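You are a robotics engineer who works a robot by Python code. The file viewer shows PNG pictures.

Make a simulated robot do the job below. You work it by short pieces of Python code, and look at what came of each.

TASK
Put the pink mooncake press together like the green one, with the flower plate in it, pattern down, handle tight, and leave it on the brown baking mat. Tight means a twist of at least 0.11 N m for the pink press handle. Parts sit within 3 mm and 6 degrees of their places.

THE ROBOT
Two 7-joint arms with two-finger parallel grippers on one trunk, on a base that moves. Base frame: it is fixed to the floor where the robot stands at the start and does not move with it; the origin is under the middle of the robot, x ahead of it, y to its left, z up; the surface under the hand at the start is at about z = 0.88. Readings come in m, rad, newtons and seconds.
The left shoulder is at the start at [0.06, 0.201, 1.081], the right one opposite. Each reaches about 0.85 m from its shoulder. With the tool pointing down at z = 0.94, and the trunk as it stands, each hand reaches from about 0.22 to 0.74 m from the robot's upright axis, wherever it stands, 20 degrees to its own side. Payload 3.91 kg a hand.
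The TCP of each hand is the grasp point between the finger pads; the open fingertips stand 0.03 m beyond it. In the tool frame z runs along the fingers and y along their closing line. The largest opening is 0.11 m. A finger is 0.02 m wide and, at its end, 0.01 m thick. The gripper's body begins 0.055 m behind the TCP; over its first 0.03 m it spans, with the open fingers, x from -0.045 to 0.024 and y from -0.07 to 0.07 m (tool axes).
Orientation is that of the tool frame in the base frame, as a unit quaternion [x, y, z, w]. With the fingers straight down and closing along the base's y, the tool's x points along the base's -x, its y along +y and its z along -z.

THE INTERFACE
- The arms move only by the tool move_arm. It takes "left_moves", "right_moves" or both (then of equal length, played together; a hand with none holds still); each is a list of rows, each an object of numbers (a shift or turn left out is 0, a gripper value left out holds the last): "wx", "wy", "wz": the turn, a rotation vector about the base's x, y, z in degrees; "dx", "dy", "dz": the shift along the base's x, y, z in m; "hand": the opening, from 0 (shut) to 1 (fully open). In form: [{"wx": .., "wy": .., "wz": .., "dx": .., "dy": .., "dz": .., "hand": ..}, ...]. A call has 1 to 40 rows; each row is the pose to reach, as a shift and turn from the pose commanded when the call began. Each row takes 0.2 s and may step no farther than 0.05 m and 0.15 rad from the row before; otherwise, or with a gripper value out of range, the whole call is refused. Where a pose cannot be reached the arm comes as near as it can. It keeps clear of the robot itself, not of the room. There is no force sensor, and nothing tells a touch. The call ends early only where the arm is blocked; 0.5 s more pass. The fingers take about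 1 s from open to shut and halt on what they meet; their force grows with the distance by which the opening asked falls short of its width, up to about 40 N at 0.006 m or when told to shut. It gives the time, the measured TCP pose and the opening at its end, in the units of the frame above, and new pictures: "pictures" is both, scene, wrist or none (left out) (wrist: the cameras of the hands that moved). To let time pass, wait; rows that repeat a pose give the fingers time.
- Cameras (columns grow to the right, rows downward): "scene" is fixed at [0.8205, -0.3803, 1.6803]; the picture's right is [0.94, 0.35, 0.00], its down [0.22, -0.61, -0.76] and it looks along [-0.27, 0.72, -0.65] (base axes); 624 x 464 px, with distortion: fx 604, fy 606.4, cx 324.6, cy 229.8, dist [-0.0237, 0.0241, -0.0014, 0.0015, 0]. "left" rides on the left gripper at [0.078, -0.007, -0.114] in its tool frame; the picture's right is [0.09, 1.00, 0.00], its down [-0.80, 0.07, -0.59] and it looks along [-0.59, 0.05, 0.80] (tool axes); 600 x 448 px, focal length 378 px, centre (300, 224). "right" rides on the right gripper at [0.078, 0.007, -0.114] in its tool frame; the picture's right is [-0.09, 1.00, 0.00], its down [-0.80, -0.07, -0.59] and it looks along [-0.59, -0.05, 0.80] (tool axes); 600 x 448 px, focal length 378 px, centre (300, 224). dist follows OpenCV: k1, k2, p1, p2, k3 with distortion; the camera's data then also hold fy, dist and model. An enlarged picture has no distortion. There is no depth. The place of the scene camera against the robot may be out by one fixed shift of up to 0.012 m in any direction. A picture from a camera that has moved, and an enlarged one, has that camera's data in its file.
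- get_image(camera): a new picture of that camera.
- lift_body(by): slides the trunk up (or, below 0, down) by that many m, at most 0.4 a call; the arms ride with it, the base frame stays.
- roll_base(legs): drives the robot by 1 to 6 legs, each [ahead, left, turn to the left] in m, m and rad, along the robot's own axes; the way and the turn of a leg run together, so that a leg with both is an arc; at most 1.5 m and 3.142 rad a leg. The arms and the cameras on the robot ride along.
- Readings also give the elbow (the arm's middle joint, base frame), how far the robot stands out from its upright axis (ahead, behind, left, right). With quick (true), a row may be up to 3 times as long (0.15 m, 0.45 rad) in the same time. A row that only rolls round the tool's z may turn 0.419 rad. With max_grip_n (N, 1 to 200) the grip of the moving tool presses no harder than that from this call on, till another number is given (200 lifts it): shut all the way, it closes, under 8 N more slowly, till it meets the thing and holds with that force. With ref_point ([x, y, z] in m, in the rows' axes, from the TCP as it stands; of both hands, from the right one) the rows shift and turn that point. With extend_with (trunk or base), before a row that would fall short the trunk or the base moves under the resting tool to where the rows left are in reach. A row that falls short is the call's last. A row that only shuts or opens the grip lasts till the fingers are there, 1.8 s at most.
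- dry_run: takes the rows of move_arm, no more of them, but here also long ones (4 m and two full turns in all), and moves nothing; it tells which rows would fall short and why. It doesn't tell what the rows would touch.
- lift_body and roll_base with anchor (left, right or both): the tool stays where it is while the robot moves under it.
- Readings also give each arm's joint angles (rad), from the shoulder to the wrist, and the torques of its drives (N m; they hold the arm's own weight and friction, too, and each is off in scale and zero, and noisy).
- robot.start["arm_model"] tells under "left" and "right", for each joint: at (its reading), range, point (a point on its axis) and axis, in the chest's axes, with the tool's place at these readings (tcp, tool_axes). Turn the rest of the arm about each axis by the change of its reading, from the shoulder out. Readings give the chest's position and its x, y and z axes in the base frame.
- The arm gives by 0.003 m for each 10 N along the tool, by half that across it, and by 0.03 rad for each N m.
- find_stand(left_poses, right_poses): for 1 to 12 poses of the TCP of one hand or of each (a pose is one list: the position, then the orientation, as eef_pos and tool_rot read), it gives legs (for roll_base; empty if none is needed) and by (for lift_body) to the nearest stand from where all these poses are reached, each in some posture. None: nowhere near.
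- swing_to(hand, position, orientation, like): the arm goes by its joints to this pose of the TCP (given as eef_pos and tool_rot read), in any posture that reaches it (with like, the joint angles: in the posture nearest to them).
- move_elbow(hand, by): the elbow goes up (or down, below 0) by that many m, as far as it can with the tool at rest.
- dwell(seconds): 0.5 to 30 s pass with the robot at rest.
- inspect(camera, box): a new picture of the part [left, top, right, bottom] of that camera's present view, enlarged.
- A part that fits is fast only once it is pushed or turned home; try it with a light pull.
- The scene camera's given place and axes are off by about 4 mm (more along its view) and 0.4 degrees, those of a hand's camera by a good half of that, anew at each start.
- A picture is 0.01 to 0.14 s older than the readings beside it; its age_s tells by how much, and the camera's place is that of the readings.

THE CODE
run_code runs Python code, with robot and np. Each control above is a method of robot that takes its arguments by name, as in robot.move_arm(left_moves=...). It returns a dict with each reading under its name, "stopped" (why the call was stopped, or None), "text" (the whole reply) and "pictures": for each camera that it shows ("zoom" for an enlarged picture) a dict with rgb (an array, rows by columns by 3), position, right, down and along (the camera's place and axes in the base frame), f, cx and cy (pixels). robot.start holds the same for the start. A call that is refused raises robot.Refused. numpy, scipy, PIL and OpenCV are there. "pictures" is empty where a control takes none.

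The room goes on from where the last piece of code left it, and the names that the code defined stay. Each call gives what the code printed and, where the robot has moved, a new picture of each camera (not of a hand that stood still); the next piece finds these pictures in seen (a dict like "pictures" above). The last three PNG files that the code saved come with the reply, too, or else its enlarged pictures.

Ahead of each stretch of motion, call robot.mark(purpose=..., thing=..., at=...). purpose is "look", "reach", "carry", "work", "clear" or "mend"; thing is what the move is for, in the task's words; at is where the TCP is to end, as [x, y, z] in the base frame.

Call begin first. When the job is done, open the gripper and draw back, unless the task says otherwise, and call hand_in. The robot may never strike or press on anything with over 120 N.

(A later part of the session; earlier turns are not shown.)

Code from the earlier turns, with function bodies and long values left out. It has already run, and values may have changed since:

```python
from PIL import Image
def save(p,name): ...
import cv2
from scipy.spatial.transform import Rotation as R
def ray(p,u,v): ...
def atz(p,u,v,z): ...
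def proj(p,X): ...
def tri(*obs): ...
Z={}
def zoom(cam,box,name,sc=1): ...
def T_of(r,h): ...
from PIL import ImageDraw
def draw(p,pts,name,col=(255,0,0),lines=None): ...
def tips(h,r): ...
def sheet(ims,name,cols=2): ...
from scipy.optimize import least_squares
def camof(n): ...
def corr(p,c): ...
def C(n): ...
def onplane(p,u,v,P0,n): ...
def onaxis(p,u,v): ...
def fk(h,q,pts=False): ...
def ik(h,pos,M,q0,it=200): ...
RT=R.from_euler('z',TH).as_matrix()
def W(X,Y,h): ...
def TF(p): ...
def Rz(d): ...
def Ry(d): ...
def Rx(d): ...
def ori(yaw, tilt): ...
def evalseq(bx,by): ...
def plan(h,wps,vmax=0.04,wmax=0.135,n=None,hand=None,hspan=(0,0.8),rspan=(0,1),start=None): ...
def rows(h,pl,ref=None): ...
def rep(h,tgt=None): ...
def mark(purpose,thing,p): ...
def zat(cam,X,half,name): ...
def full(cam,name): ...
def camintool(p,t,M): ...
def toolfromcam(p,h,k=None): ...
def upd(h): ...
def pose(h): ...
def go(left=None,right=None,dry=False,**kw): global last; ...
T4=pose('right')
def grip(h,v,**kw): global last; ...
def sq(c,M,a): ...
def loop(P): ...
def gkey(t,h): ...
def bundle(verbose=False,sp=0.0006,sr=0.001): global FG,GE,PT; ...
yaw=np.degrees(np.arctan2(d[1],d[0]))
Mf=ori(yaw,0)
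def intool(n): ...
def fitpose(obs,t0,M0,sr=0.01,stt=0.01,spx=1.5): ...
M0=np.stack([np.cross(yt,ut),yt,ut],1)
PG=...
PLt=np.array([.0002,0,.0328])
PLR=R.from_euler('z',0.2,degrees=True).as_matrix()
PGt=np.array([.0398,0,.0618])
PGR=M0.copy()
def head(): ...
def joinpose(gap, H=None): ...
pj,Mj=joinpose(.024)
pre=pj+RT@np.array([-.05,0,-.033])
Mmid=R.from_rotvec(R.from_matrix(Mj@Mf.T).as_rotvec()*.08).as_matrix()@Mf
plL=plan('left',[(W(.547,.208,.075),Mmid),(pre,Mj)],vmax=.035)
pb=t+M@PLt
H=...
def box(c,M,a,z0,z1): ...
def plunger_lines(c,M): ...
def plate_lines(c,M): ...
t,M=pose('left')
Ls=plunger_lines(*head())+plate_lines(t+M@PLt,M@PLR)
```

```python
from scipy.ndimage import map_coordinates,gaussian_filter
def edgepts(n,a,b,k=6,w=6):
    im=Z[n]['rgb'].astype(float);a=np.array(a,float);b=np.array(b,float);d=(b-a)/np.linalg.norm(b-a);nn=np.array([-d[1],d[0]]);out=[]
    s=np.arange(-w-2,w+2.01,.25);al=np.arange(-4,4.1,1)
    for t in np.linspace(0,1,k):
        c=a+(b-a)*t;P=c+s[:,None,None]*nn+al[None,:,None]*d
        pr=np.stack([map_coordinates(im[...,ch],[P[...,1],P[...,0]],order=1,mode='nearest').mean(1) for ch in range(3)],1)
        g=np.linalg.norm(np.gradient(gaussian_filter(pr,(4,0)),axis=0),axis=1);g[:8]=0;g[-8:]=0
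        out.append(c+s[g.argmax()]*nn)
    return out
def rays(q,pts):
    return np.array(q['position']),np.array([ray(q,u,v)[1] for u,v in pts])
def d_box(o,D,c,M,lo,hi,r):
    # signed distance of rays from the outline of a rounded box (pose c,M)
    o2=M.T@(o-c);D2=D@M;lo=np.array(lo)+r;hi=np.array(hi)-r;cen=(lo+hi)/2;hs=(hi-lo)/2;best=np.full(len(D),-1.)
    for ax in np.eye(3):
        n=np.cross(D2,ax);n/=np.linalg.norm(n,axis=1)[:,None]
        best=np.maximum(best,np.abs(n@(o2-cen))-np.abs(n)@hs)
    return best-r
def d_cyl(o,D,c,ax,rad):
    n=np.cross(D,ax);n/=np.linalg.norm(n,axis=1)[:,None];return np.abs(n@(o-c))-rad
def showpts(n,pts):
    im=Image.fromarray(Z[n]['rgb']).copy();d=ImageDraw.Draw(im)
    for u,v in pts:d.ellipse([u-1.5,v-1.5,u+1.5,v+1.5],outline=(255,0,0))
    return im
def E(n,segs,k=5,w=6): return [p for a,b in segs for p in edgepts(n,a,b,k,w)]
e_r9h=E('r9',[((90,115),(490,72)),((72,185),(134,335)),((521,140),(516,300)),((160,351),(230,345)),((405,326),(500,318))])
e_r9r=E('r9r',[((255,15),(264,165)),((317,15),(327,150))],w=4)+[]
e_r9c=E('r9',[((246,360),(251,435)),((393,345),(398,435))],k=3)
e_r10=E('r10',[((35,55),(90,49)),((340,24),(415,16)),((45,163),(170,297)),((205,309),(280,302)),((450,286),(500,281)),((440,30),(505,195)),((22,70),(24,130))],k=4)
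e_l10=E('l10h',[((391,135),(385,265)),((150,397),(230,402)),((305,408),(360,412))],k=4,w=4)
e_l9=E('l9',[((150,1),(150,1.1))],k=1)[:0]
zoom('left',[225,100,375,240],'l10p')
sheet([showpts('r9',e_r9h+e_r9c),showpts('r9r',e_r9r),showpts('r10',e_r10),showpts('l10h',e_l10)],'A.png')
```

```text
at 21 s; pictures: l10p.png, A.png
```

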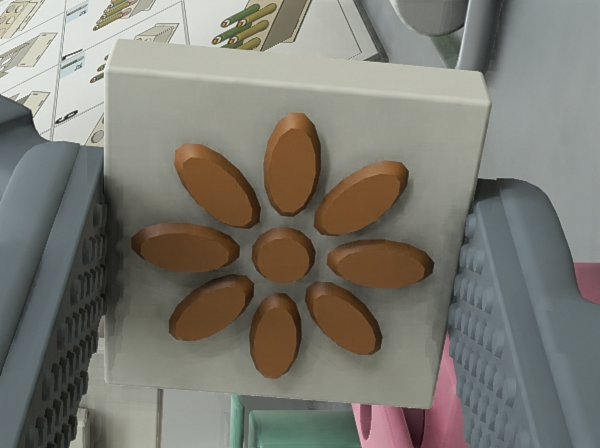

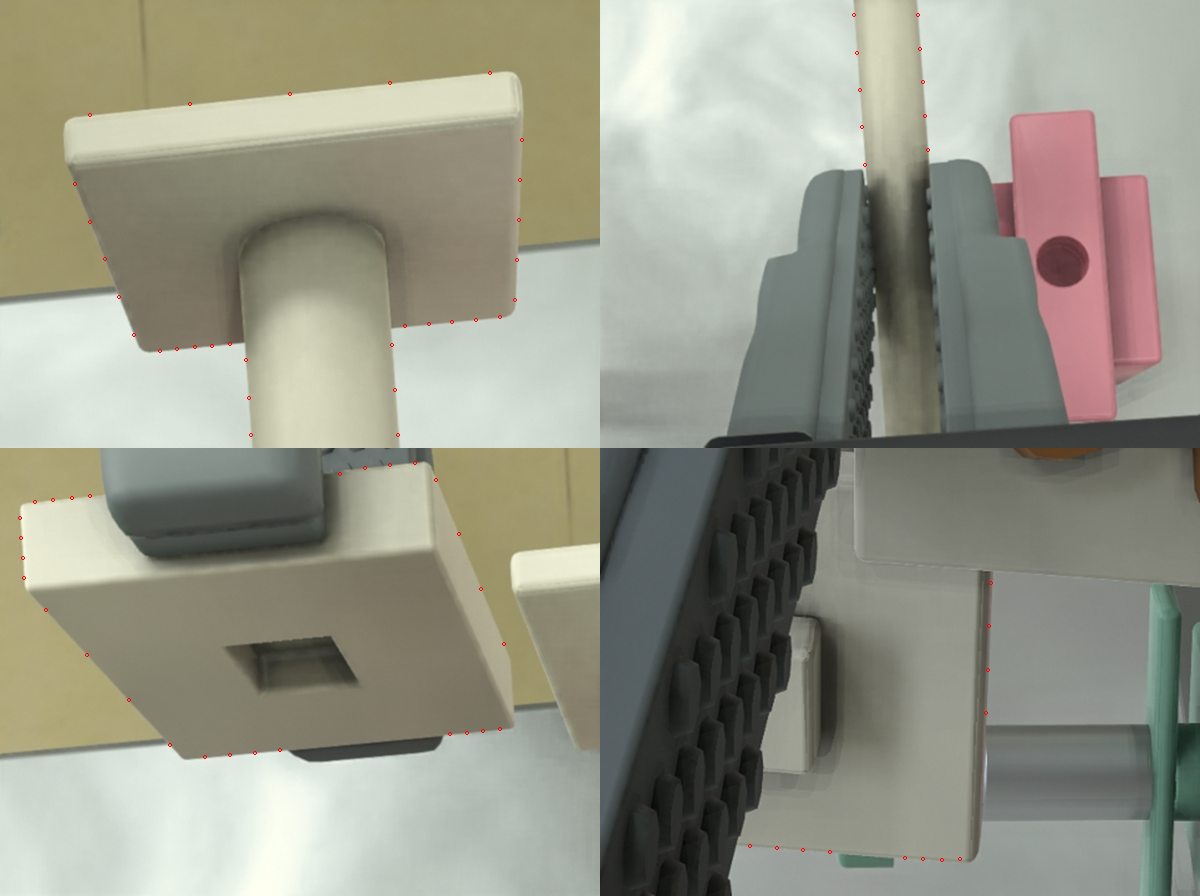

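```python
e_l10p=E('l10p',[((135,41),(470,70)),((120,384),(225,392)),((260,395),(420,407)),((106,80),(105,135)),((489,115),(480,170)),((444,345),(435,392))],k=4,w=4)
def mul(A,B): return A[0]+A[1]@B[0],A[1]@B[1]
def inv(A): return -A[1].T@A[0],A[1].T
def pert(A,x): return A[0]+x[:3],R.from_rotvec(x[3:6]).as_matrix()@A[1]
hc0=(PT['htf']+PT['hbn'])/2;PG0=(T4[1].T@(hc0-T4[0]),PGR);PL0=(PLt.copy(),PLR.copy())
RELS=[dict(rel=mul(inv(pose('right')),pose('left')),plate_r=[('r10',e_r10)],head_l=[('l10h',e_l10)],rod_l=[])]
def jointfit():
    global PG,PLp,DIM
    nR=len(RELS)
    rr=lambda n,e:rays(intool(n),e)
    A_h=rr('r9',e_r9h);A_c=[rr('r9',e_r9c),rr('r9r',e_r9r)];A_p=rr('l10p',e_l10p)
    B=[{k:[rr(n,e) for n,e in d[k]] for k in('plate_r','head_l','rod_l')} for d in RELS]
    def res(x,det=False):
        G=pert(PG0,x[:6]);P=pert(PL0,x[6:12]);a,th,rad,r1,pt=x[12:17];o=[]
        hb=lambda T,ry:d_box(*ry,*T,[-a,-a,0],[a,a,th],r1);pb=lambda T,ry:d_box(*ry,*T,[-.022,-.022,-pt],[.022,.022,0],r1)
        o+=[hb(G,A_h),pb(P,A_p)]+[d_cyl(*ry,G[0],G[1][:,2],rad) for ry in A_c];pri=[]
        for i,(d,b) in enumerate(zip(RELS,B)):
            y=x[17+6*i:23+6*i];Rl=pert(d['rel'],y);Gl=mul(inv(Rl),G)
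            o+=[pb(mul(Rl,P),ry) for ry in b['plate_r']]+[hb(Gl,ry) for ry in b['head_l']]+[d_cyl(*ry,Gl[0],Gl[1][:,2],rad) for ry in b['rod_l']]
            pri+=[y[:3]/.0015,y[3:]/.004];d['fit']=Rl
        if det:return o
        return np.concatenate([np.concatenate(o)/.0001,x[:3]/[.001,.0002,.001],x[3:6]/.006,x[6:9]/[.001,.0002,.001],x[9:12]/.004,[(a-.017)/.0003,(th-.004)/.0003,(rad-.00575)/.0003,(r1-.0008)/.0003,(pt-.009)/.0003]]+pri)
    x0=np.r_[np.zeros(12),.017,.004,.00575,.0008,.009,np.zeros(6*nR)]
    s=least_squares(res,x0,x_scale=.001,loss='soft_l1');x=s.x;o=res(x,True)
    PG=pert(PG0,x[:6]);PLp=pert(PL0,x[6:12]);DIM=x[12:17]
    print('rms mm',[round(float(np.sqrt((e**2).mean())*1000),3) for e in o]);print('PG',np.round(x[:6]*1000,2),'PL',np.round(x[6:12]*1000,2),'dim',DIM*1000,'rel',np.round(x[17:]*1000,2))
    cov=np.linalg.inv(s.jac.T@s.jac)
    def q(x):
        Rl=pert(RELS[-1]['rel'],x[-6:]);T=mul(inv(pert(PG0,x[:6])),mul(Rl,pert(PL0,x[6:12])));return T
    T=q(x);J=np.array([(q(x+1e-6*e)[0]-T[0])/1e-6 for e in np.eye(len(x))]).T
    print('plate back in head frame mm',T[0]*1000,'sd',np.sqrt(np.diag(J@cov@J.T))*1000);print(T[1]);return T
Trel=jointfit();print(PG,PLp)
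```

```text
rms mm [0.027, 0.111, 0.012, 0.031, 0.062, 0.057]
PG [-0.02 -0.13 -0.25 -4.75  0.23 -1.85] PL [ 0.57 -0.12 -0.41 -1.05 -2.09  2.5 ] dim [16.9233  3.642   5.9501  0.7042  9.4811] rel [ 0.4  -0.2   0.84  1.52 -1.7   0.92]
plate back in head frame mm [-32.7728 -51.3292  20.3875] sd [0.2456 0.1703 0.1563]
[[ 0.0062 -1.     -0.0049]
 [-1.     -0.0062  0.0008]
 [-0.0009  0.0049 -1.    ]]
(array([ 0.0398, -0.    ,  0.0615]), array([[ 0.621 ,  0.0017,  0.7838],
       [-0.0049,  1.    ,  0.0017],
       [-0.7838, -0.0049,  0.621 ]])) (array([ 0.0008, -0.0001,  0.0324]), array([[ 1.    , -0.006 , -0.0021],
       [ 0.006 ,  1.    ,  0.0011],
       [ 0.0021, -0.0011,  1.    ]]))
at 21 s; pictures: none, as the robot has not moved
```

```python
FL=np.array([[0,-1,0],[-1,0,0],[0,0,-1.]])
def left_for(z,x=0,y=0):
    Rn=mul(mul(PG,(np.array([x,y,z]),FL)),inv(PLp));Wr=pose('right')
    cur=mul(Wr,RELS[-1]['fit']);new=mul(Wr,Rn);p,M=pose('left')
    return p+new[0]-cur[0],new[1]@cur[1].T@M
w1=left_for(.018,-.005,-.008);w2=left_for(.011)
plL=plan('left',[w1,w2],vmax=.018)
mark('carry','flower plate',w2[0])
go(left=plL)
zoom('right',[225,0,355,97],'r11');zoom('left',[235,45,365,142],'l11')
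rel=mul(inv(pose('right')),pose('left'));Pr=mul(rel,PLp);Gl=mul(inv(rel),PG)
sheet([Image.fromarray(Z['r11']['rgb']),Image.fromarray(Z['l11']['rgb']),draw(intool('r11'),[],None,lines=plunger_lines(*PG)+plate_lines(*Pr)),draw(intool('l11'),[],None,lines=plunger_lines(*Gl)+plate_lines(*PLp))],'A.png')
```

```text
rows 6 stopped None t 22.4
left TF [0.7026 0.3285 0.1391] w 0.043 q [0.726, 1.349, 1.21, 1.136, -0.051, 1.173, -0.061] tau [-7.07, -17.76, 7.03, -0.41, 1.14, 0.05, 0.04] elbow [0.4113 0.6491 0.196 ] err mm [ 3.5332 -0.2934 -1.7722] deg [-0.227   0.3824 -0.0223]
at 22 s; pictures: scene, left, r11.png, l11.png, A.png
```

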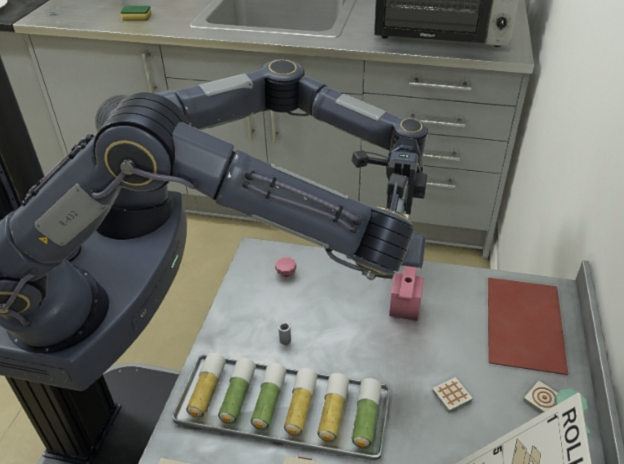

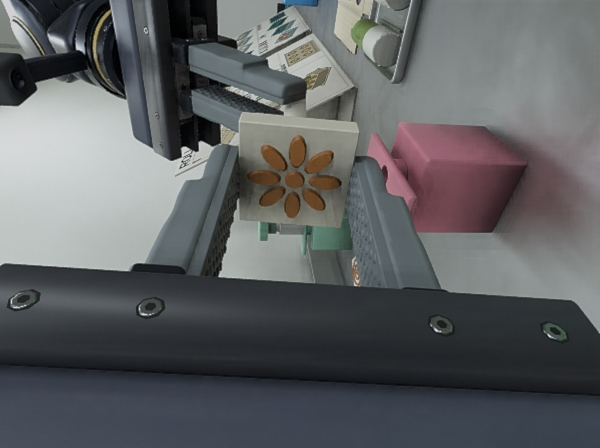

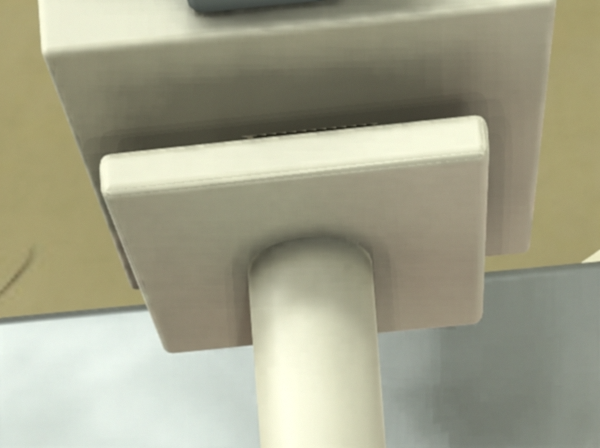

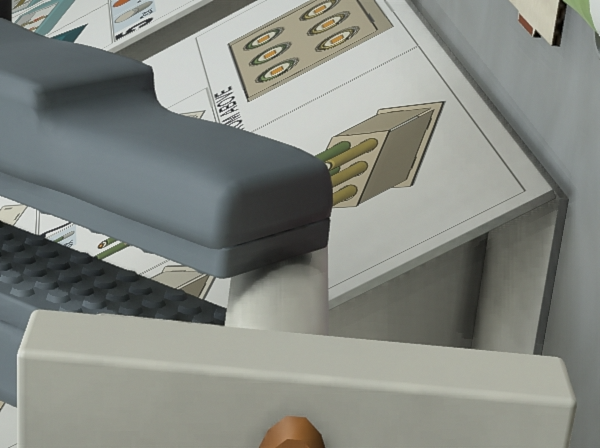

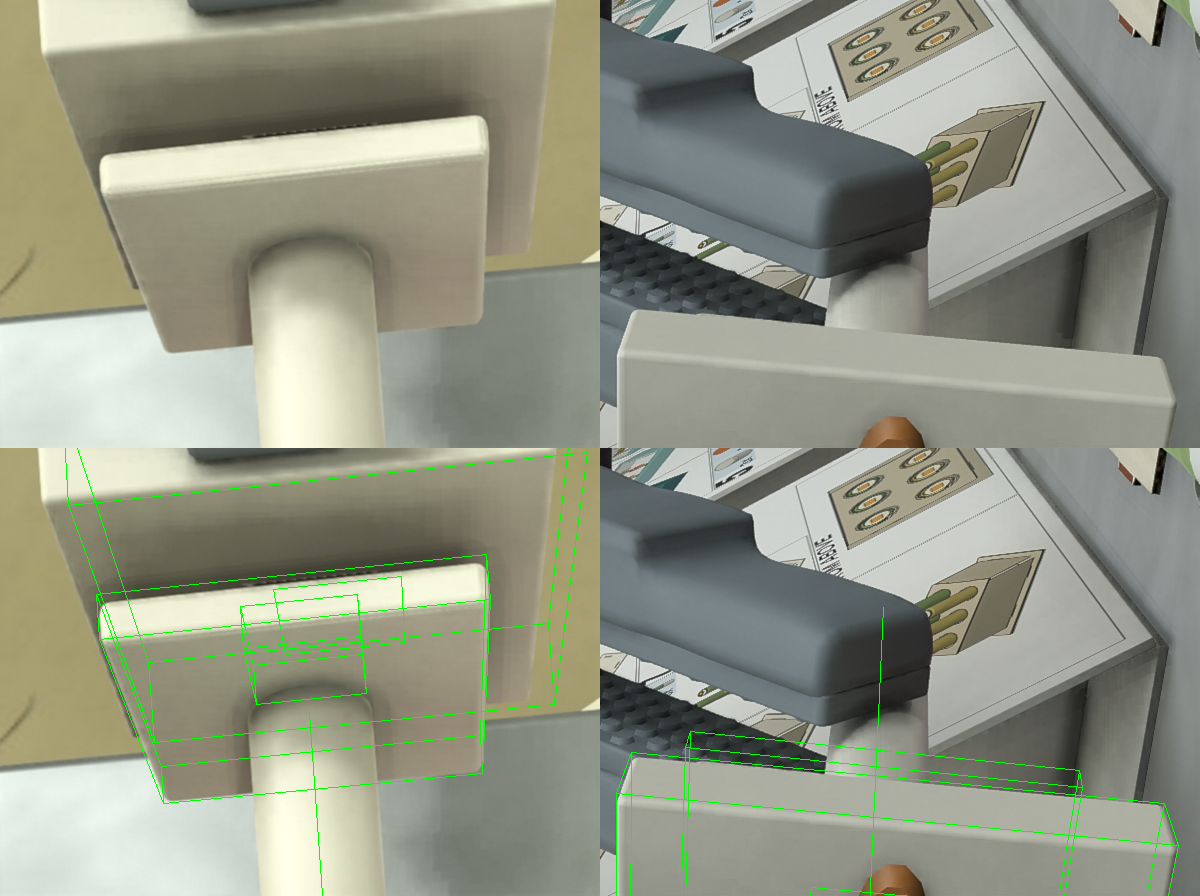

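```python
e_r11=E('r11',[((52,72),(92,178)),((103,208),(127,272)),((553,20),(531,235)),((494,255),(518,253)),((40,8),(42,38))],k=4,w=5)
e_l11=E('l11',[((230,285),(227,316)),((328,268),(326,300))],k=3,w=4)
RELS.append(dict(rel=rel,plate_r=[('r11',e_r11)],head_l=[],rod_l=[('l11',e_l11)]))
Trel=jointfit()
zoom('left',[245,205,365,285],'l11g')
sheet([showpts('r11',e_r11),showpts('l11',e_l11)],'A.png')
```

```text
rms mm [0.03, 0.115, 0.013, 0.032, 0.064, 0.064, 0.164, 0.031]
PG [-0.16 -0.13  0.07 -4.65  4.9  -1.3 ] PL [ 0.6  -0.13 -0.42 -0.51  0.68  3.22] dim [16.9347  3.7893  5.9743  0.6732  9.5233] rel [  0.34  -0.35   1.11   3.75  -0.58  -0.68   0.31  -2.12   1.44 -13.59
  -5.69   1.16]
plate back in head frame mm [-1.7419  1.2451 10.7963] sd [0.346  0.0897 0.2535]
[[-0.0064 -0.9999  0.0132]
 [-0.9999  0.0062 -0.0131]
 [ 0.0131 -0.0133 -0.9998]]
at 22 s; pictures: l11g.png, A.png
```

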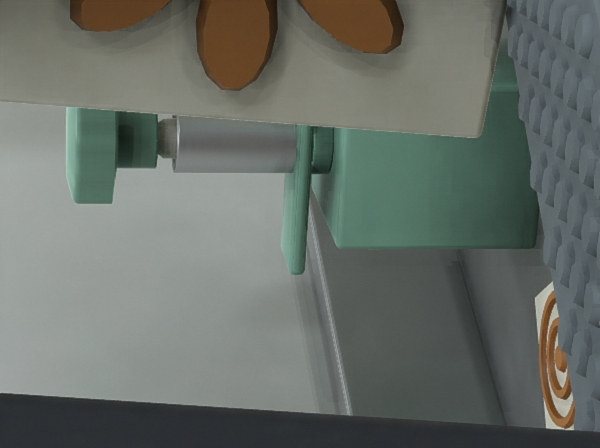

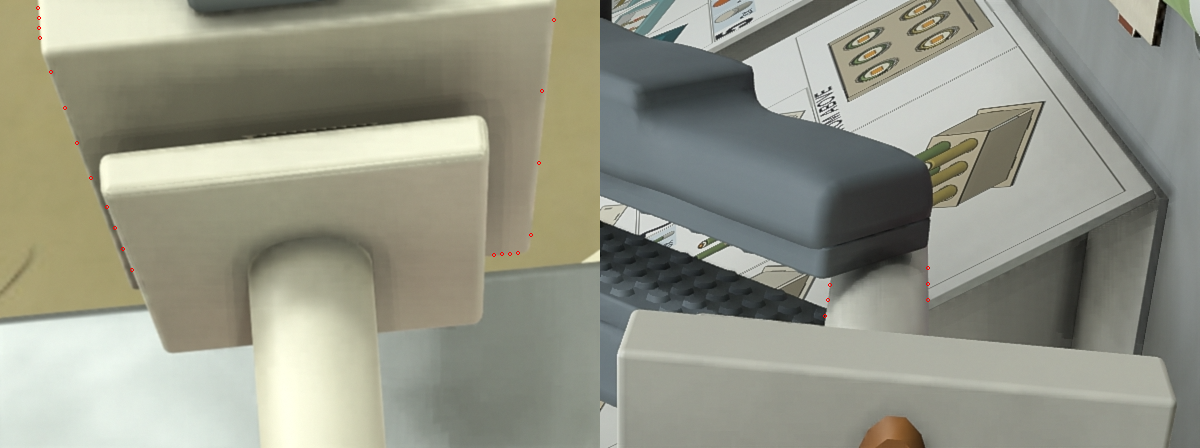

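```python
zoom('right',[228,20,288,80],'r11a');zoom('right',[310,15,370,75],'r11b')
e_r11=E('r11',[((52,72),(92,178)),((553,20),(531,235)),((494,255),(518,253)),((40,8),(42,38))],k=5,w=5)+E('r11',[((111,232),(127,276))],k=3,w=2)
RELS[-1]['plate_r']=[('r11',e_r11)]
Trel=jointfit()
Pr=mul(RELS[-1]['fit'],PLp);Gl=mul(inv(RELS[-1]['fit']),PG)
def plate_lines(c,M): return box(c,M,.022,0,-.0095)+loop(sq(c,M,.00615))
sheet([showpts('r11',e_r11)]+[draw(intool(n),[],None,lines=plate_lines(*Pr)) for n in('r11','r11a','r11b')],'A.png')
```

```text
rms mm [0.028, 0.116, 0.014, 0.031, 0.062, 0.059, 0.04, 0.025]
PG [-0.06 -0.13 -0.21 -4.82  2.24 -1.66] PL [ 0.63 -0.14 -0.51  0.02 -0.24  2.74] dim [16.9225  3.7176  5.9623  0.7119  9.4809] rel [ 0.33 -0.2   0.79  2.42 -0.86 -0.25  0.35 -2.33  0.66 -1.78 -3.49  2.83]
plate back in head frame mm [-1.4197  1.1988 10.5375] sd [0.2659 0.0566 0.1799]
[[ 0.0049 -0.9999  0.009 ]
 [-1.     -0.0049 -0.0063]
 [ 0.0064 -0.0089 -0.9999]]
at 22 s; pictures: r11a.png, r11b.png, A.png
```

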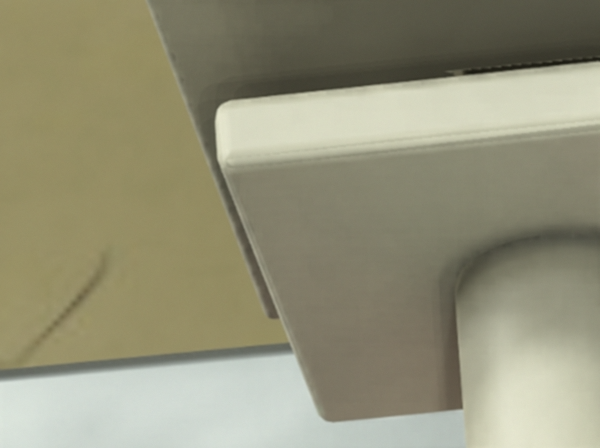

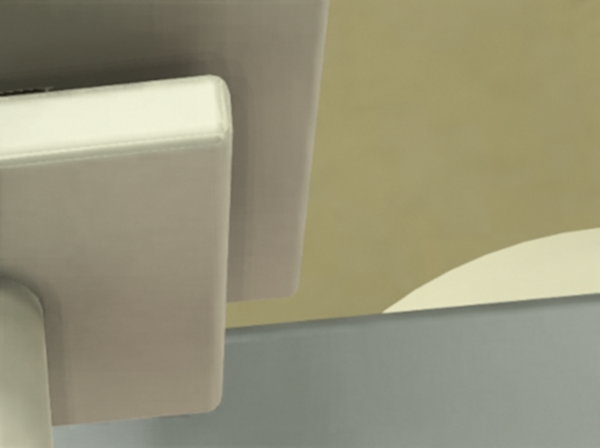

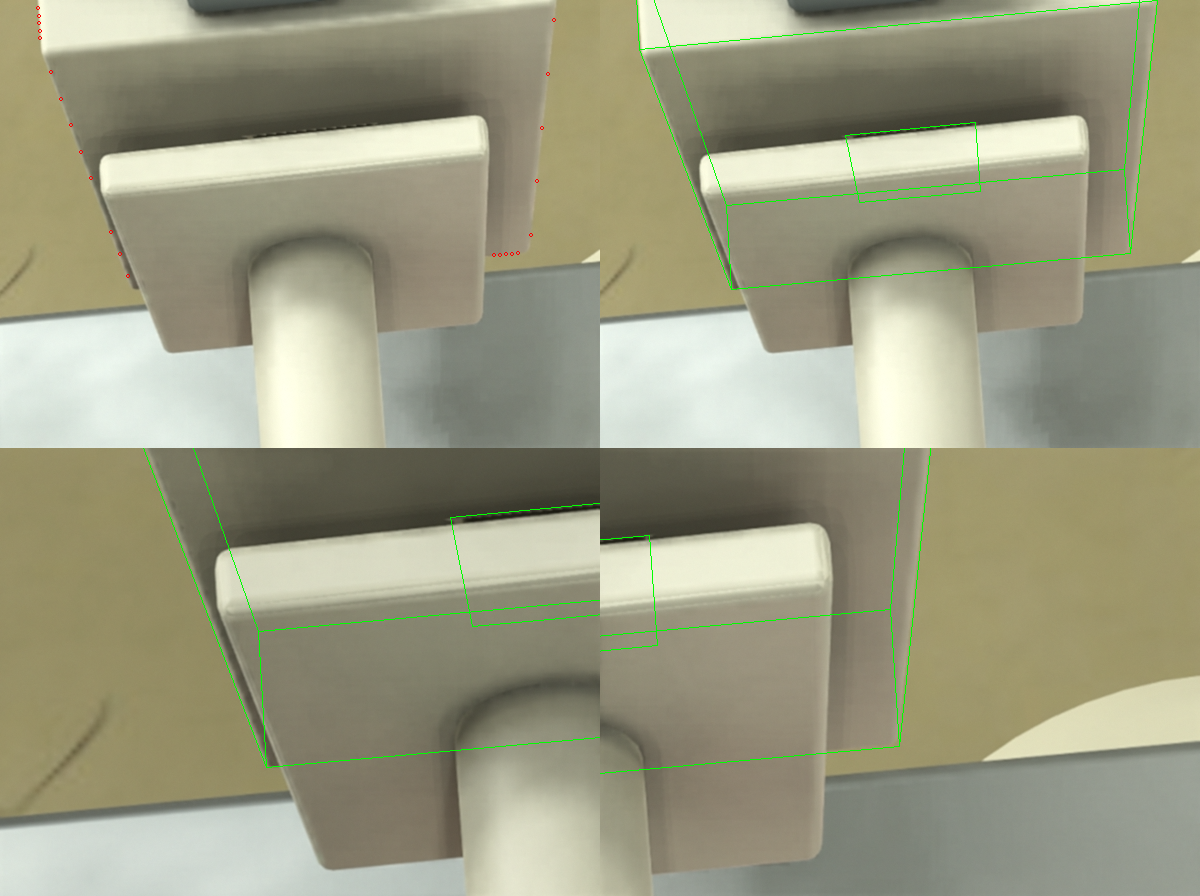

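```python
w=left_for(.0092)
plL=plan('left',[w],n=2)
go(left=plL)
def plate_edges(n,T):
    q=intool(n);P=lambda x,y,z:proj(q,T[0]+T[1]@np.array([x,y,z]));return P
def look_join(k):
    zoom('right',[225,0,355,97],'r%d'%k);zoom('left',[235,45,365,142],'l%d'%k)
    return mul(inv(pose('right')),pose('left'))
rel=look_join(12)
Rn=mul(mul(PG,(np.array([0,0,.0092]),FL)),inv(PLp))
sheet([Image.fromarray(Z['r12']['rgb']),Image.fromarray(Z['l12']['rgb']),draw(intool('r12'),[],None,lines=plate_lines(*mul(Rn,PLp))),draw(intool('l12'),[],None,lines=plunger_lines(*mul(inv(Rn),PG)))],'A.png')
```

```text
rows 2 stopped None t 23.1
left TF [0.6988 0.3268 0.1415] w 0.043 q [0.735, 1.337, 1.21, 1.164, -0.054, 1.147, -0.063] tau [-6.12, -17.44, 6.85, -0.3, 1.13, 0.09, 0.02] elbow [0.4086 0.6518 0.1988] err mm [-2.3807 -0.1476  0.8496] deg [ 0.079  -0.2894  0.2142]
at 23 s; pictures: scene, r12.png, l12.png, A.png
```

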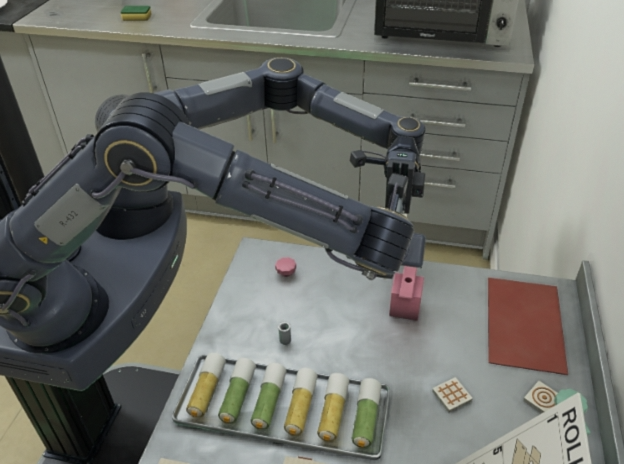

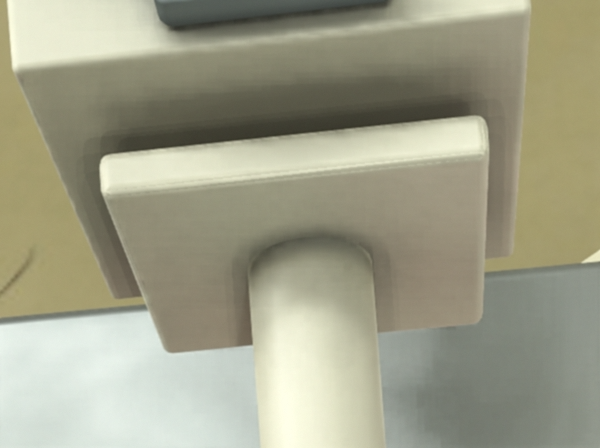

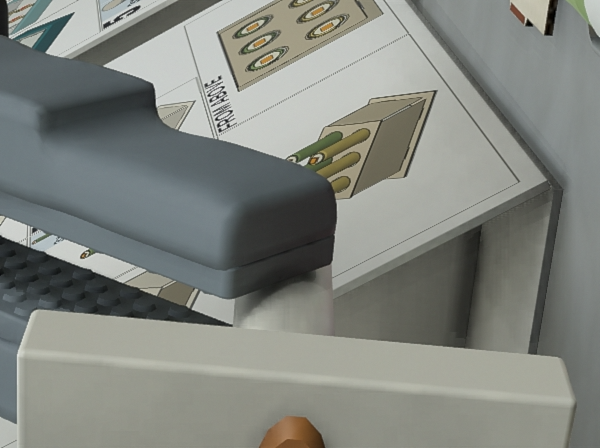

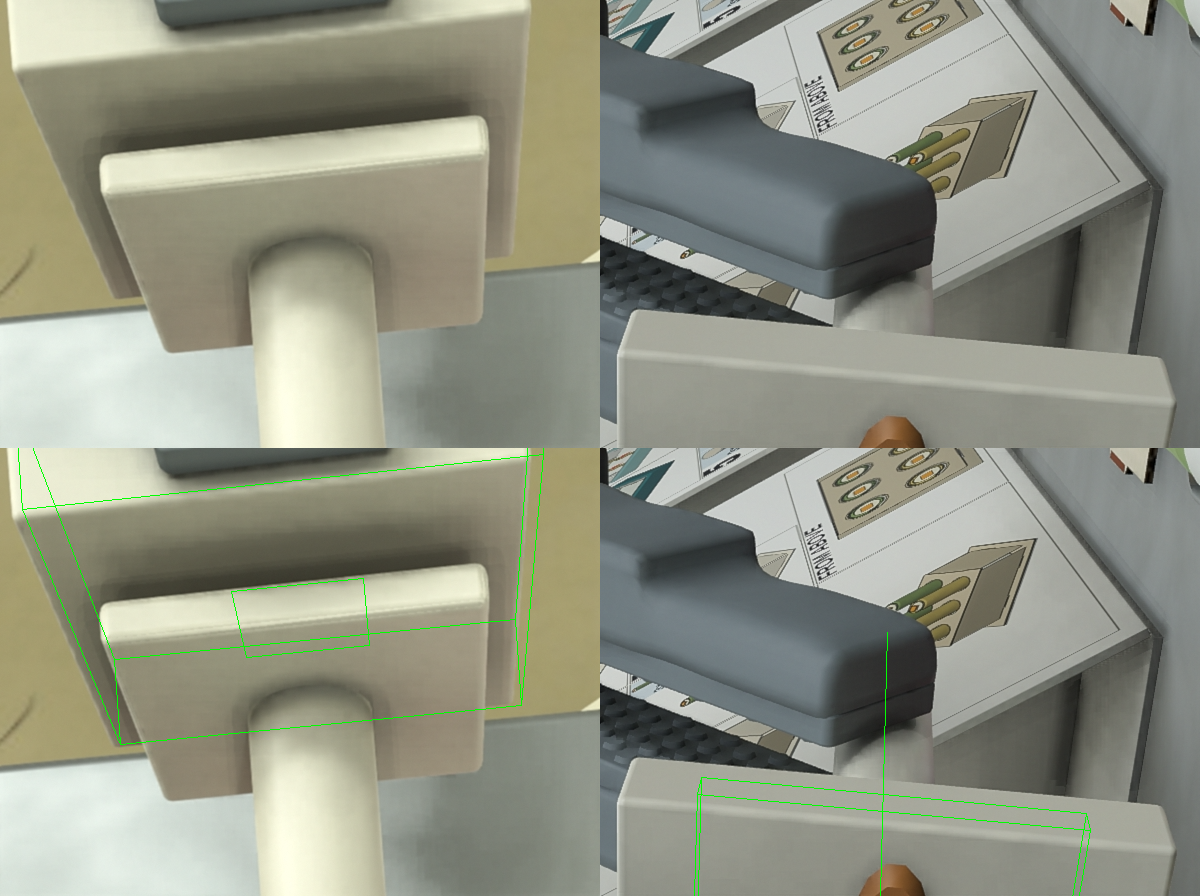

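```python
e_r12=E('r12',[((24,90),(105,278)),((528,25),(515,240)),((492,259),(505,258)),((10,10),(12,55)),((121,298),(133,297))],k=4,w=4)
e_l12=E('l12',[((235,304),(234,318)),((332,272),(332,320))],k=3,w=3)
RELS.append(dict(rel=rel,plate_r=[('r12',e_r12)],head_l=[],rod_l=[('l12',e_l12)]))
Trel=jointfit()
sheet([showpts('r12',e_r12),showpts('l12',e_l12)],'A.png')
```

```text
rms mm [0.027, 0.117, 0.013, 0.031, 0.062, 0.059, 0.043, 0.033, 0.039, 0.206]
PG [-0.04 -0.12 -0.4  -4.62  2.74 -1.66] PL [ 0.64 -0.14 -0.54  0.5  -1.01  2.73] dim [16.9139  3.7675  5.944   0.7755  9.4944] rel [ 0.33 -0.12  0.56  2.23 -0.72  0.12  0.31 -2.33  0.57 -1.6  -4.25  2.31
 -0.2  -1.2   0.9  -0.15 -2.4  -0.01]
plate back in head frame mm [ 0.0112 -0.9258  8.9774] sd [0.2749 0.0552 0.1952]
[[-0.0051 -1.     -0.0015]
 [-1.      0.0051  0.0082]
 [-0.0081  0.0016 -1.    ]]
at 23 s; pictures: A.png
```

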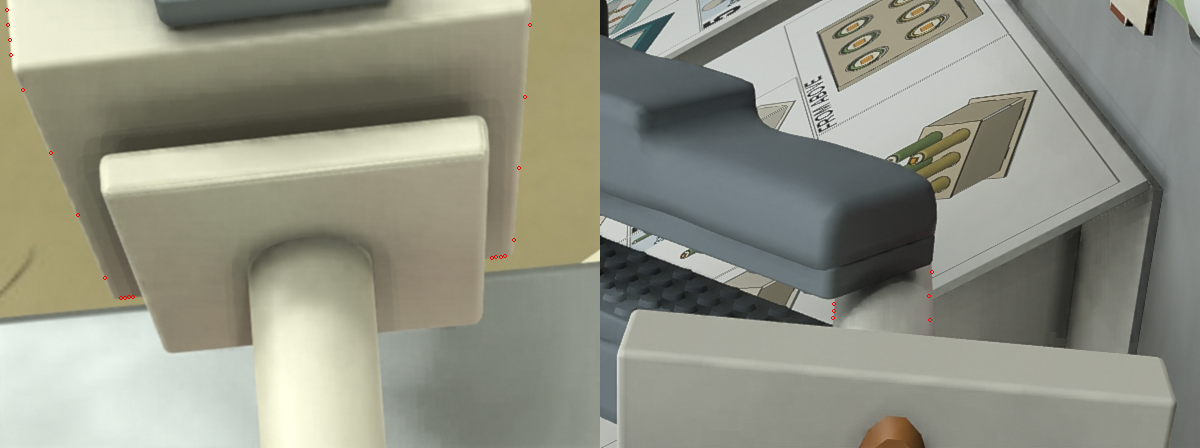

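```python
w1=left_for(.0085,0,-.0002);w2=left_for(.0025,0,-.0002)
M_=pose('left')[1]
pl=[(w1[0],M_,None),(w1[0]*.67+w2[0]*.33,M_,None),(w1[0]*.33+w2[0]*.67,M_,None),(w2[0],M_,None)]
mark('work','flower plate',w2[0])
go(left=pl);rep('right')
rel=look_join(13)
Rn=mul(mul(PG,(np.array([0,0,.004]),FL)),inv(PLp))
sheet([Image.fromarray(Z['r13']['rgb']),Image.fromarray(Z['l13']['rgb']),draw(intool('r13'),[],None,lines=plate_lines(*mul(Rn,PLp))),draw(intool('l13'),[],None,lines=plunger_lines(*mul(inv(Rn),PG)))],'A.png')
```

```text
rows 4 stopped None t 24.2
left TF [0.7007 0.3209 0.1403] w 0.043 q [0.724, 1.339, 1.206, 1.166, -0.054, 1.134, -0.063] tau [-8.37, -16.28, 7.31, 0.65, 1.29, 0.05, -0.06] elbow [0.4123 0.6471 0.1986] err mm [ 0.8896  0.4992 -0.3519] deg [ 0.1298 -0.0594  0.1176]
right TF [0.7011 0.2131 0.1509] w 0.0105 q [-0.393, 0.934, -0.461, 1.141, 0.866, 1.218, 1.316] tau [-8.07, -16.03, 1.76, -6.71, 1.18, 0.36, 0.19] elbow [0.4117 0.0446 0.4255]
at 24 s; pictures: scene, left, r13.png, l13.png, A.png
```

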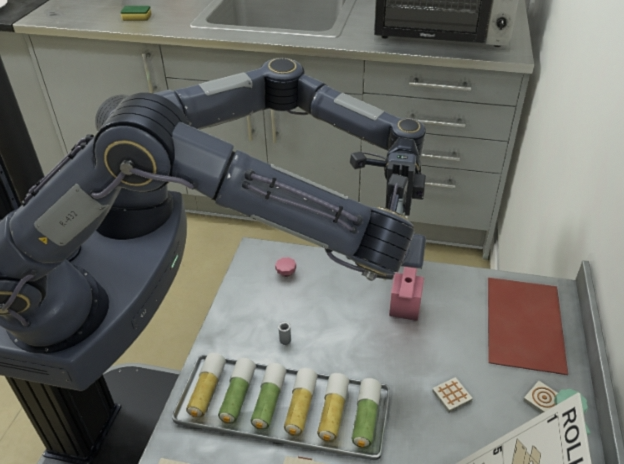

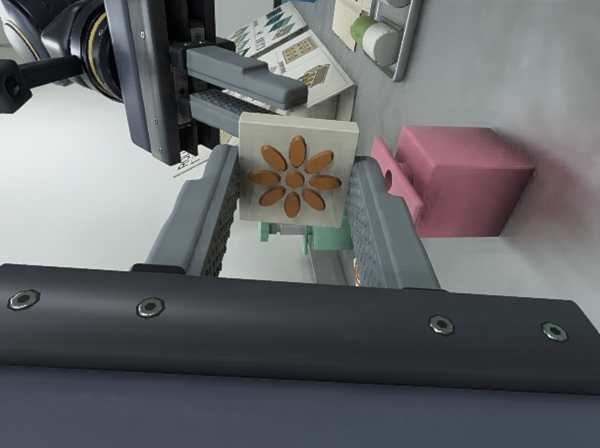

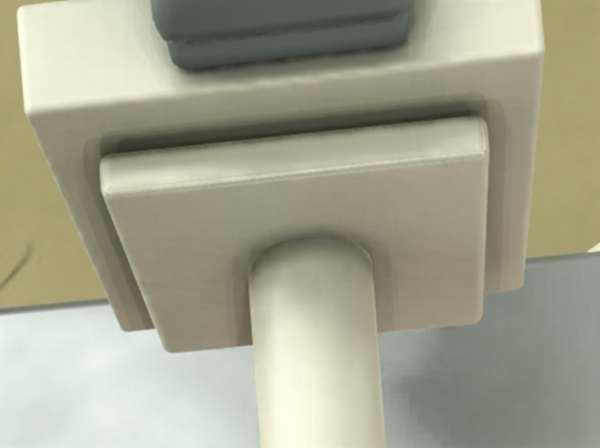

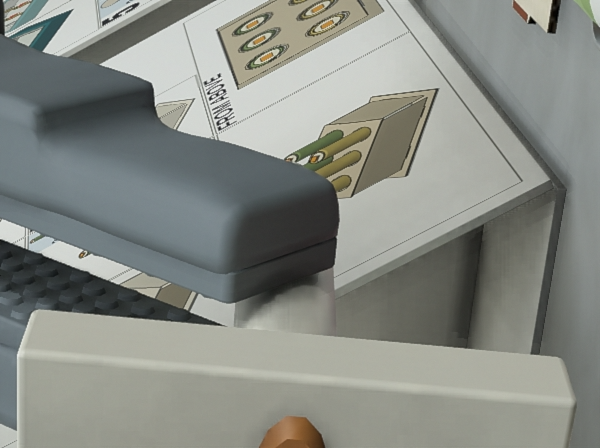

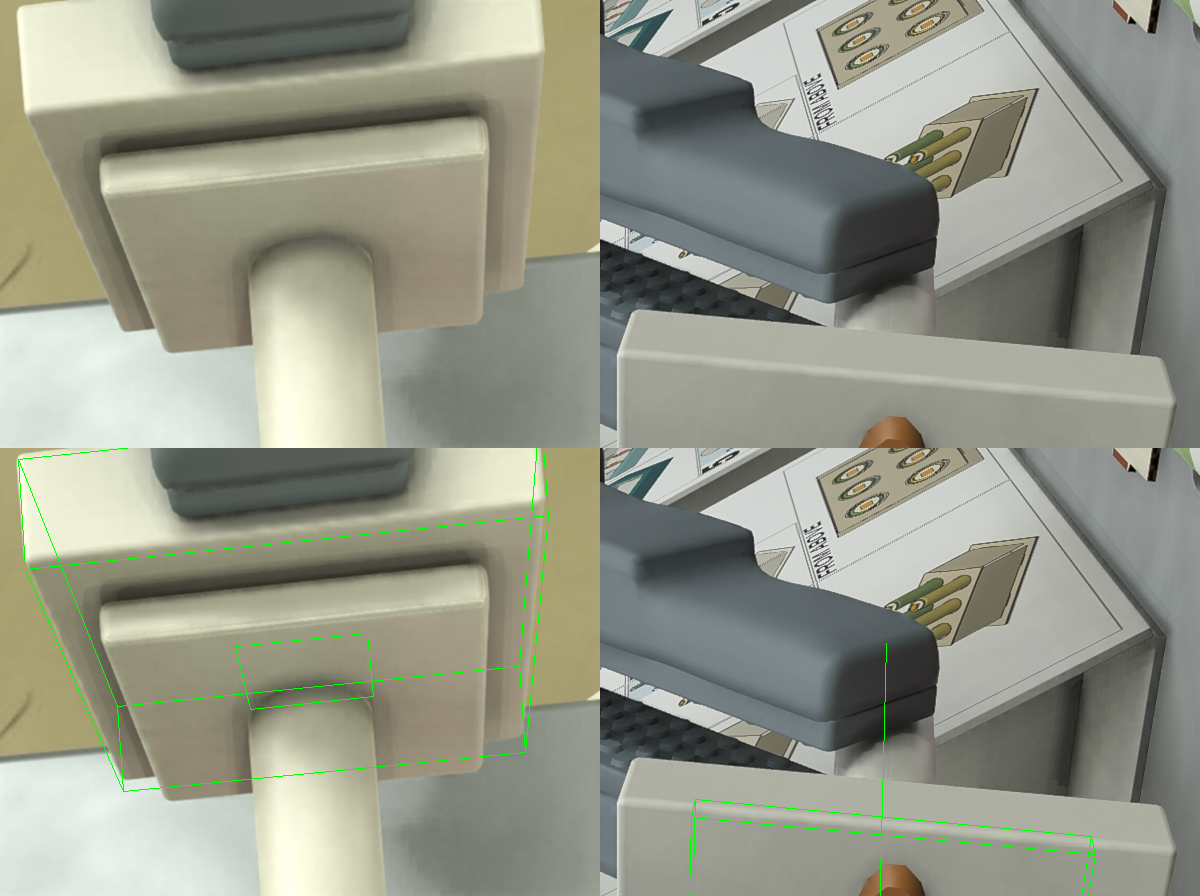

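```python
def plate_z(k):
    # plate pose in the head frame from the right camera's outline
    n='r%d'%k;q=intool(n);best=None
    for z0 in(.0035,.0045,.0055,.007):
        T=mul(PG,(np.array([0,0,z0]),FL));P=lambda x,y,z:proj(q,T[0]+T[1]@np.array([x,y,z]))
        a=.0218
        Th=lambda x,y,z:proj(q,PG[0]+PG[1]@np.array([x,y,z0+z]))
        segs=[(Th(.017,-a,0),Th(-.018,-a,0)),(Th(.017,a,0),Th(-.018,a,0)),(Th(-a,-.0205,0),Th(-a,-.019,0)),(Th(-a,.0185,0),Th(-a,.0205,0))]
        e=E(n,segs,k=4,w=6);ry=rays(q,e)
        f=lambda x:np.r_[d_box(*ry,*mul(PG,(np.array([x[0],x[1],x[2]]),FL)),[-.022,-.022,-.0095],[.022,.022,0],.00075)/.0001,x[0]/.0003]
        s=least_squares(f,[0,0,z0],x_scale=.001,loss='soft_l1')
        if best is None or s.cost<best[0]:best=(s.cost,s.x*1000)
    print('plate in head frame mm',best);return best[1]
plate_z(13)
def rel_move(h,deltas,**kw):
    p,M=pose(h);return [(p+d,M,None) for d in deltas]
U=head()[1][:,2]
go(left=rel_move('left',[-U*d for d in(.002,.004,.006,.006)]));rep('right')
look_join(14);plate_z(14)
```

```text
plate in head frame mm (np.float64(8.172430262087502), array([ 0.046 , -0.1682,  5.2185]))
rows 4 stopped None t 25.1
left TF [0.7002 0.3168 0.1392] w 0.043 q [0.717, 1.346, 1.204, 1.162, -0.052, 1.133, -0.065] tau [-10.86, -15.5, 6.96, 1.43, 1.16, -0.14, -0.04] elbow [0.4113 0.6486 0.1977] err mm [-0.4673  1.907  -0.446 ] deg [-0.3013  0.1541 -0.2761]
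right TF [0.7008 0.2097 0.1505] w 0.0105 q [-0.389, 0.934, -0.463, 1.14, 0.862, 1.222, 1.314] tau [-11.17, -15.69, 4.29, -6.67, 2.04, 0.57, 0.29] elbow [0.4098 0.0426 0.4259]
plate in head frame mm (np.float64(3.5980808019328743), array([-0.0966, -0.2689,  4.3416]))
at 25 s; pictures: scene, left, r14.png, l14.png
```

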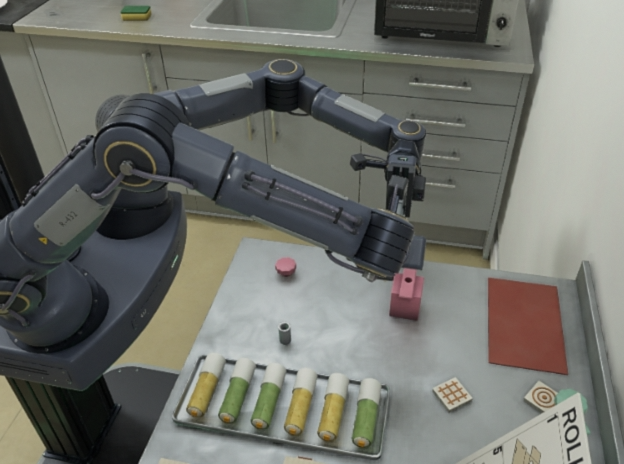

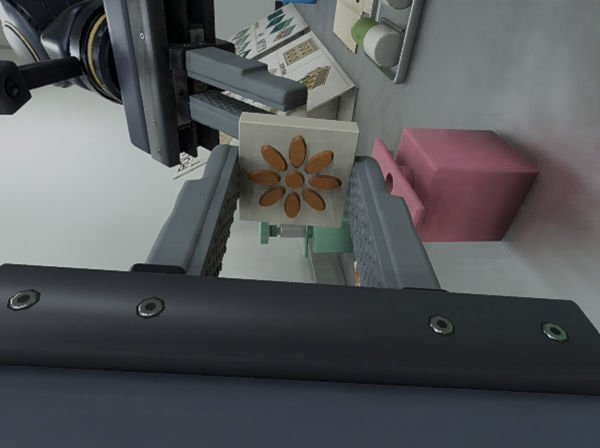

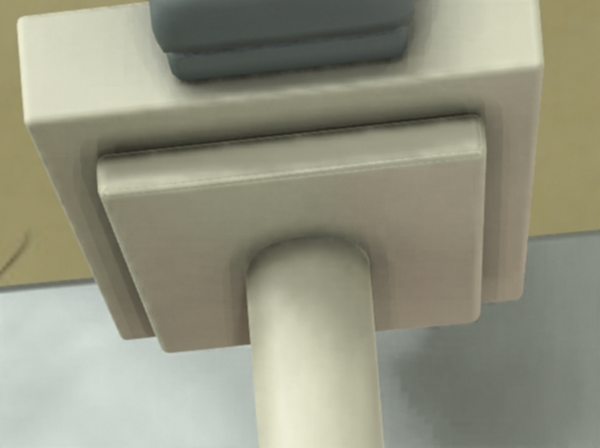

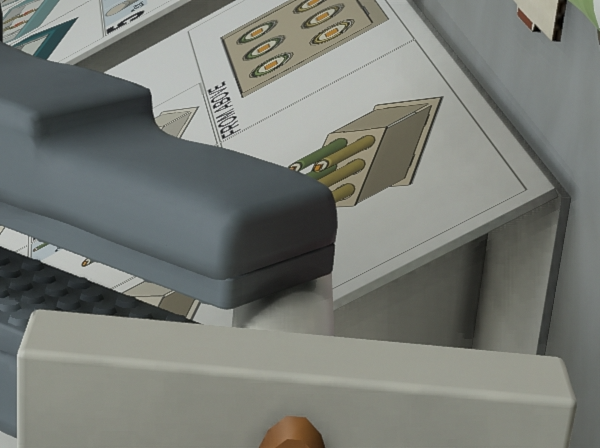

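```python
go(left=rel_move('left',[-U*d for d in(.0025,.005,.005)]));rep('right')
look_join(15);plate_z(15)
```

```text
rows 3 stopped None t 25.8
left TF [0.7008 0.3138 0.1401] w 0.043 q [0.714, 1.346, 1.204, 1.164, -0.052, 1.126, -0.065] tau [-13.31, -14.6, 7.37, 2.9, 1.34, -0.22, -0.01] elbow [0.4132 0.6491 0.1992] err mm [0.617  1.9704 1.5141] deg [-0.1046 -0.0313  0.104 ]
right TF [0.7018 0.2068 0.1509] w 0.0105 q [-0.386, 0.932, -0.464, 1.138, 0.86, 1.225, 1.312] tau [-13.12, -14.57, 6.38, -6.89, 2.66, 0.77, 0.28] elbow [0.4129 0.043  0.4234]
plate in head frame mm (np.float64(5.386433899761718), array([ 0.0416, -0.3743,  4.3917]))
at 26 s; pictures: scene, r15.png, l15.png
```

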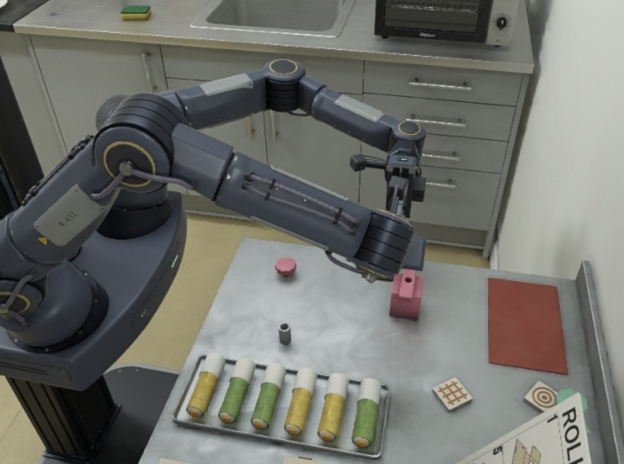

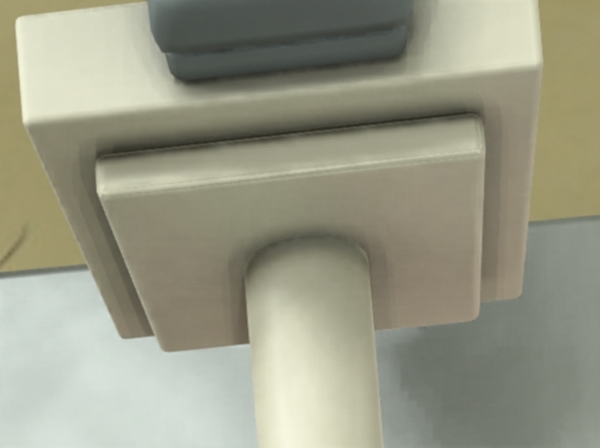

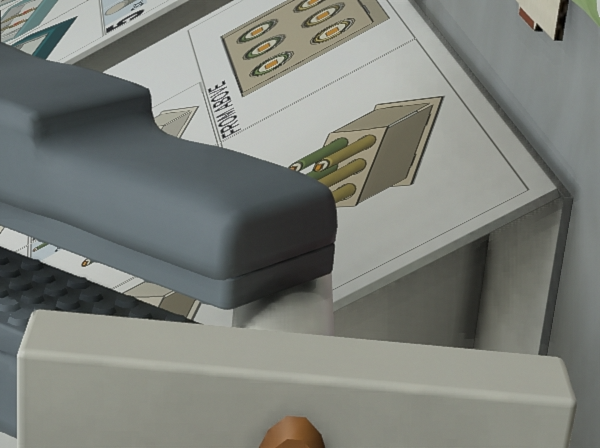

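```python
go(left=rel_move('left',[U*d for d in(.006,.012,.0145,.016,.016)]));rep('right')
look_join(16);plate_z(16)
zoom('right',[240,15,300,60],'r16a')
```

```text
rows 5 stopped None t 27.1
left TF [0.7002 0.3227 0.1403] w 0.043 q [0.731, 1.347, 1.223, 1.161, -0.077, 1.145, -0.051] tau [-4.9, -17.4, 7.03, -1.81, 1.15, -0.01, -0.1] elbow [0.4089 0.6513 0.1949] err mm [-0.6166 -7.0162 -1.6324] deg [ 0.4767  0.0646 -0.0579]
right TF [0.698  0.2164 0.1506] w 0.0105 q [-0.396, 0.937, -0.459, 1.141, 0.867, 1.215, 1.316] tau [-5.2, -16.39, -0.63, -5.83, 0.39, 0.2, 0.15] elbow [0.4112 0.048  0.4251]
plate in head frame mm (np.float64(3.5246950438757563), array([ 0.0304, -0.3605,  4.3577]))
at 27 s; pictures: scene, right, left, r16.png, l16.png, r16a.png
```

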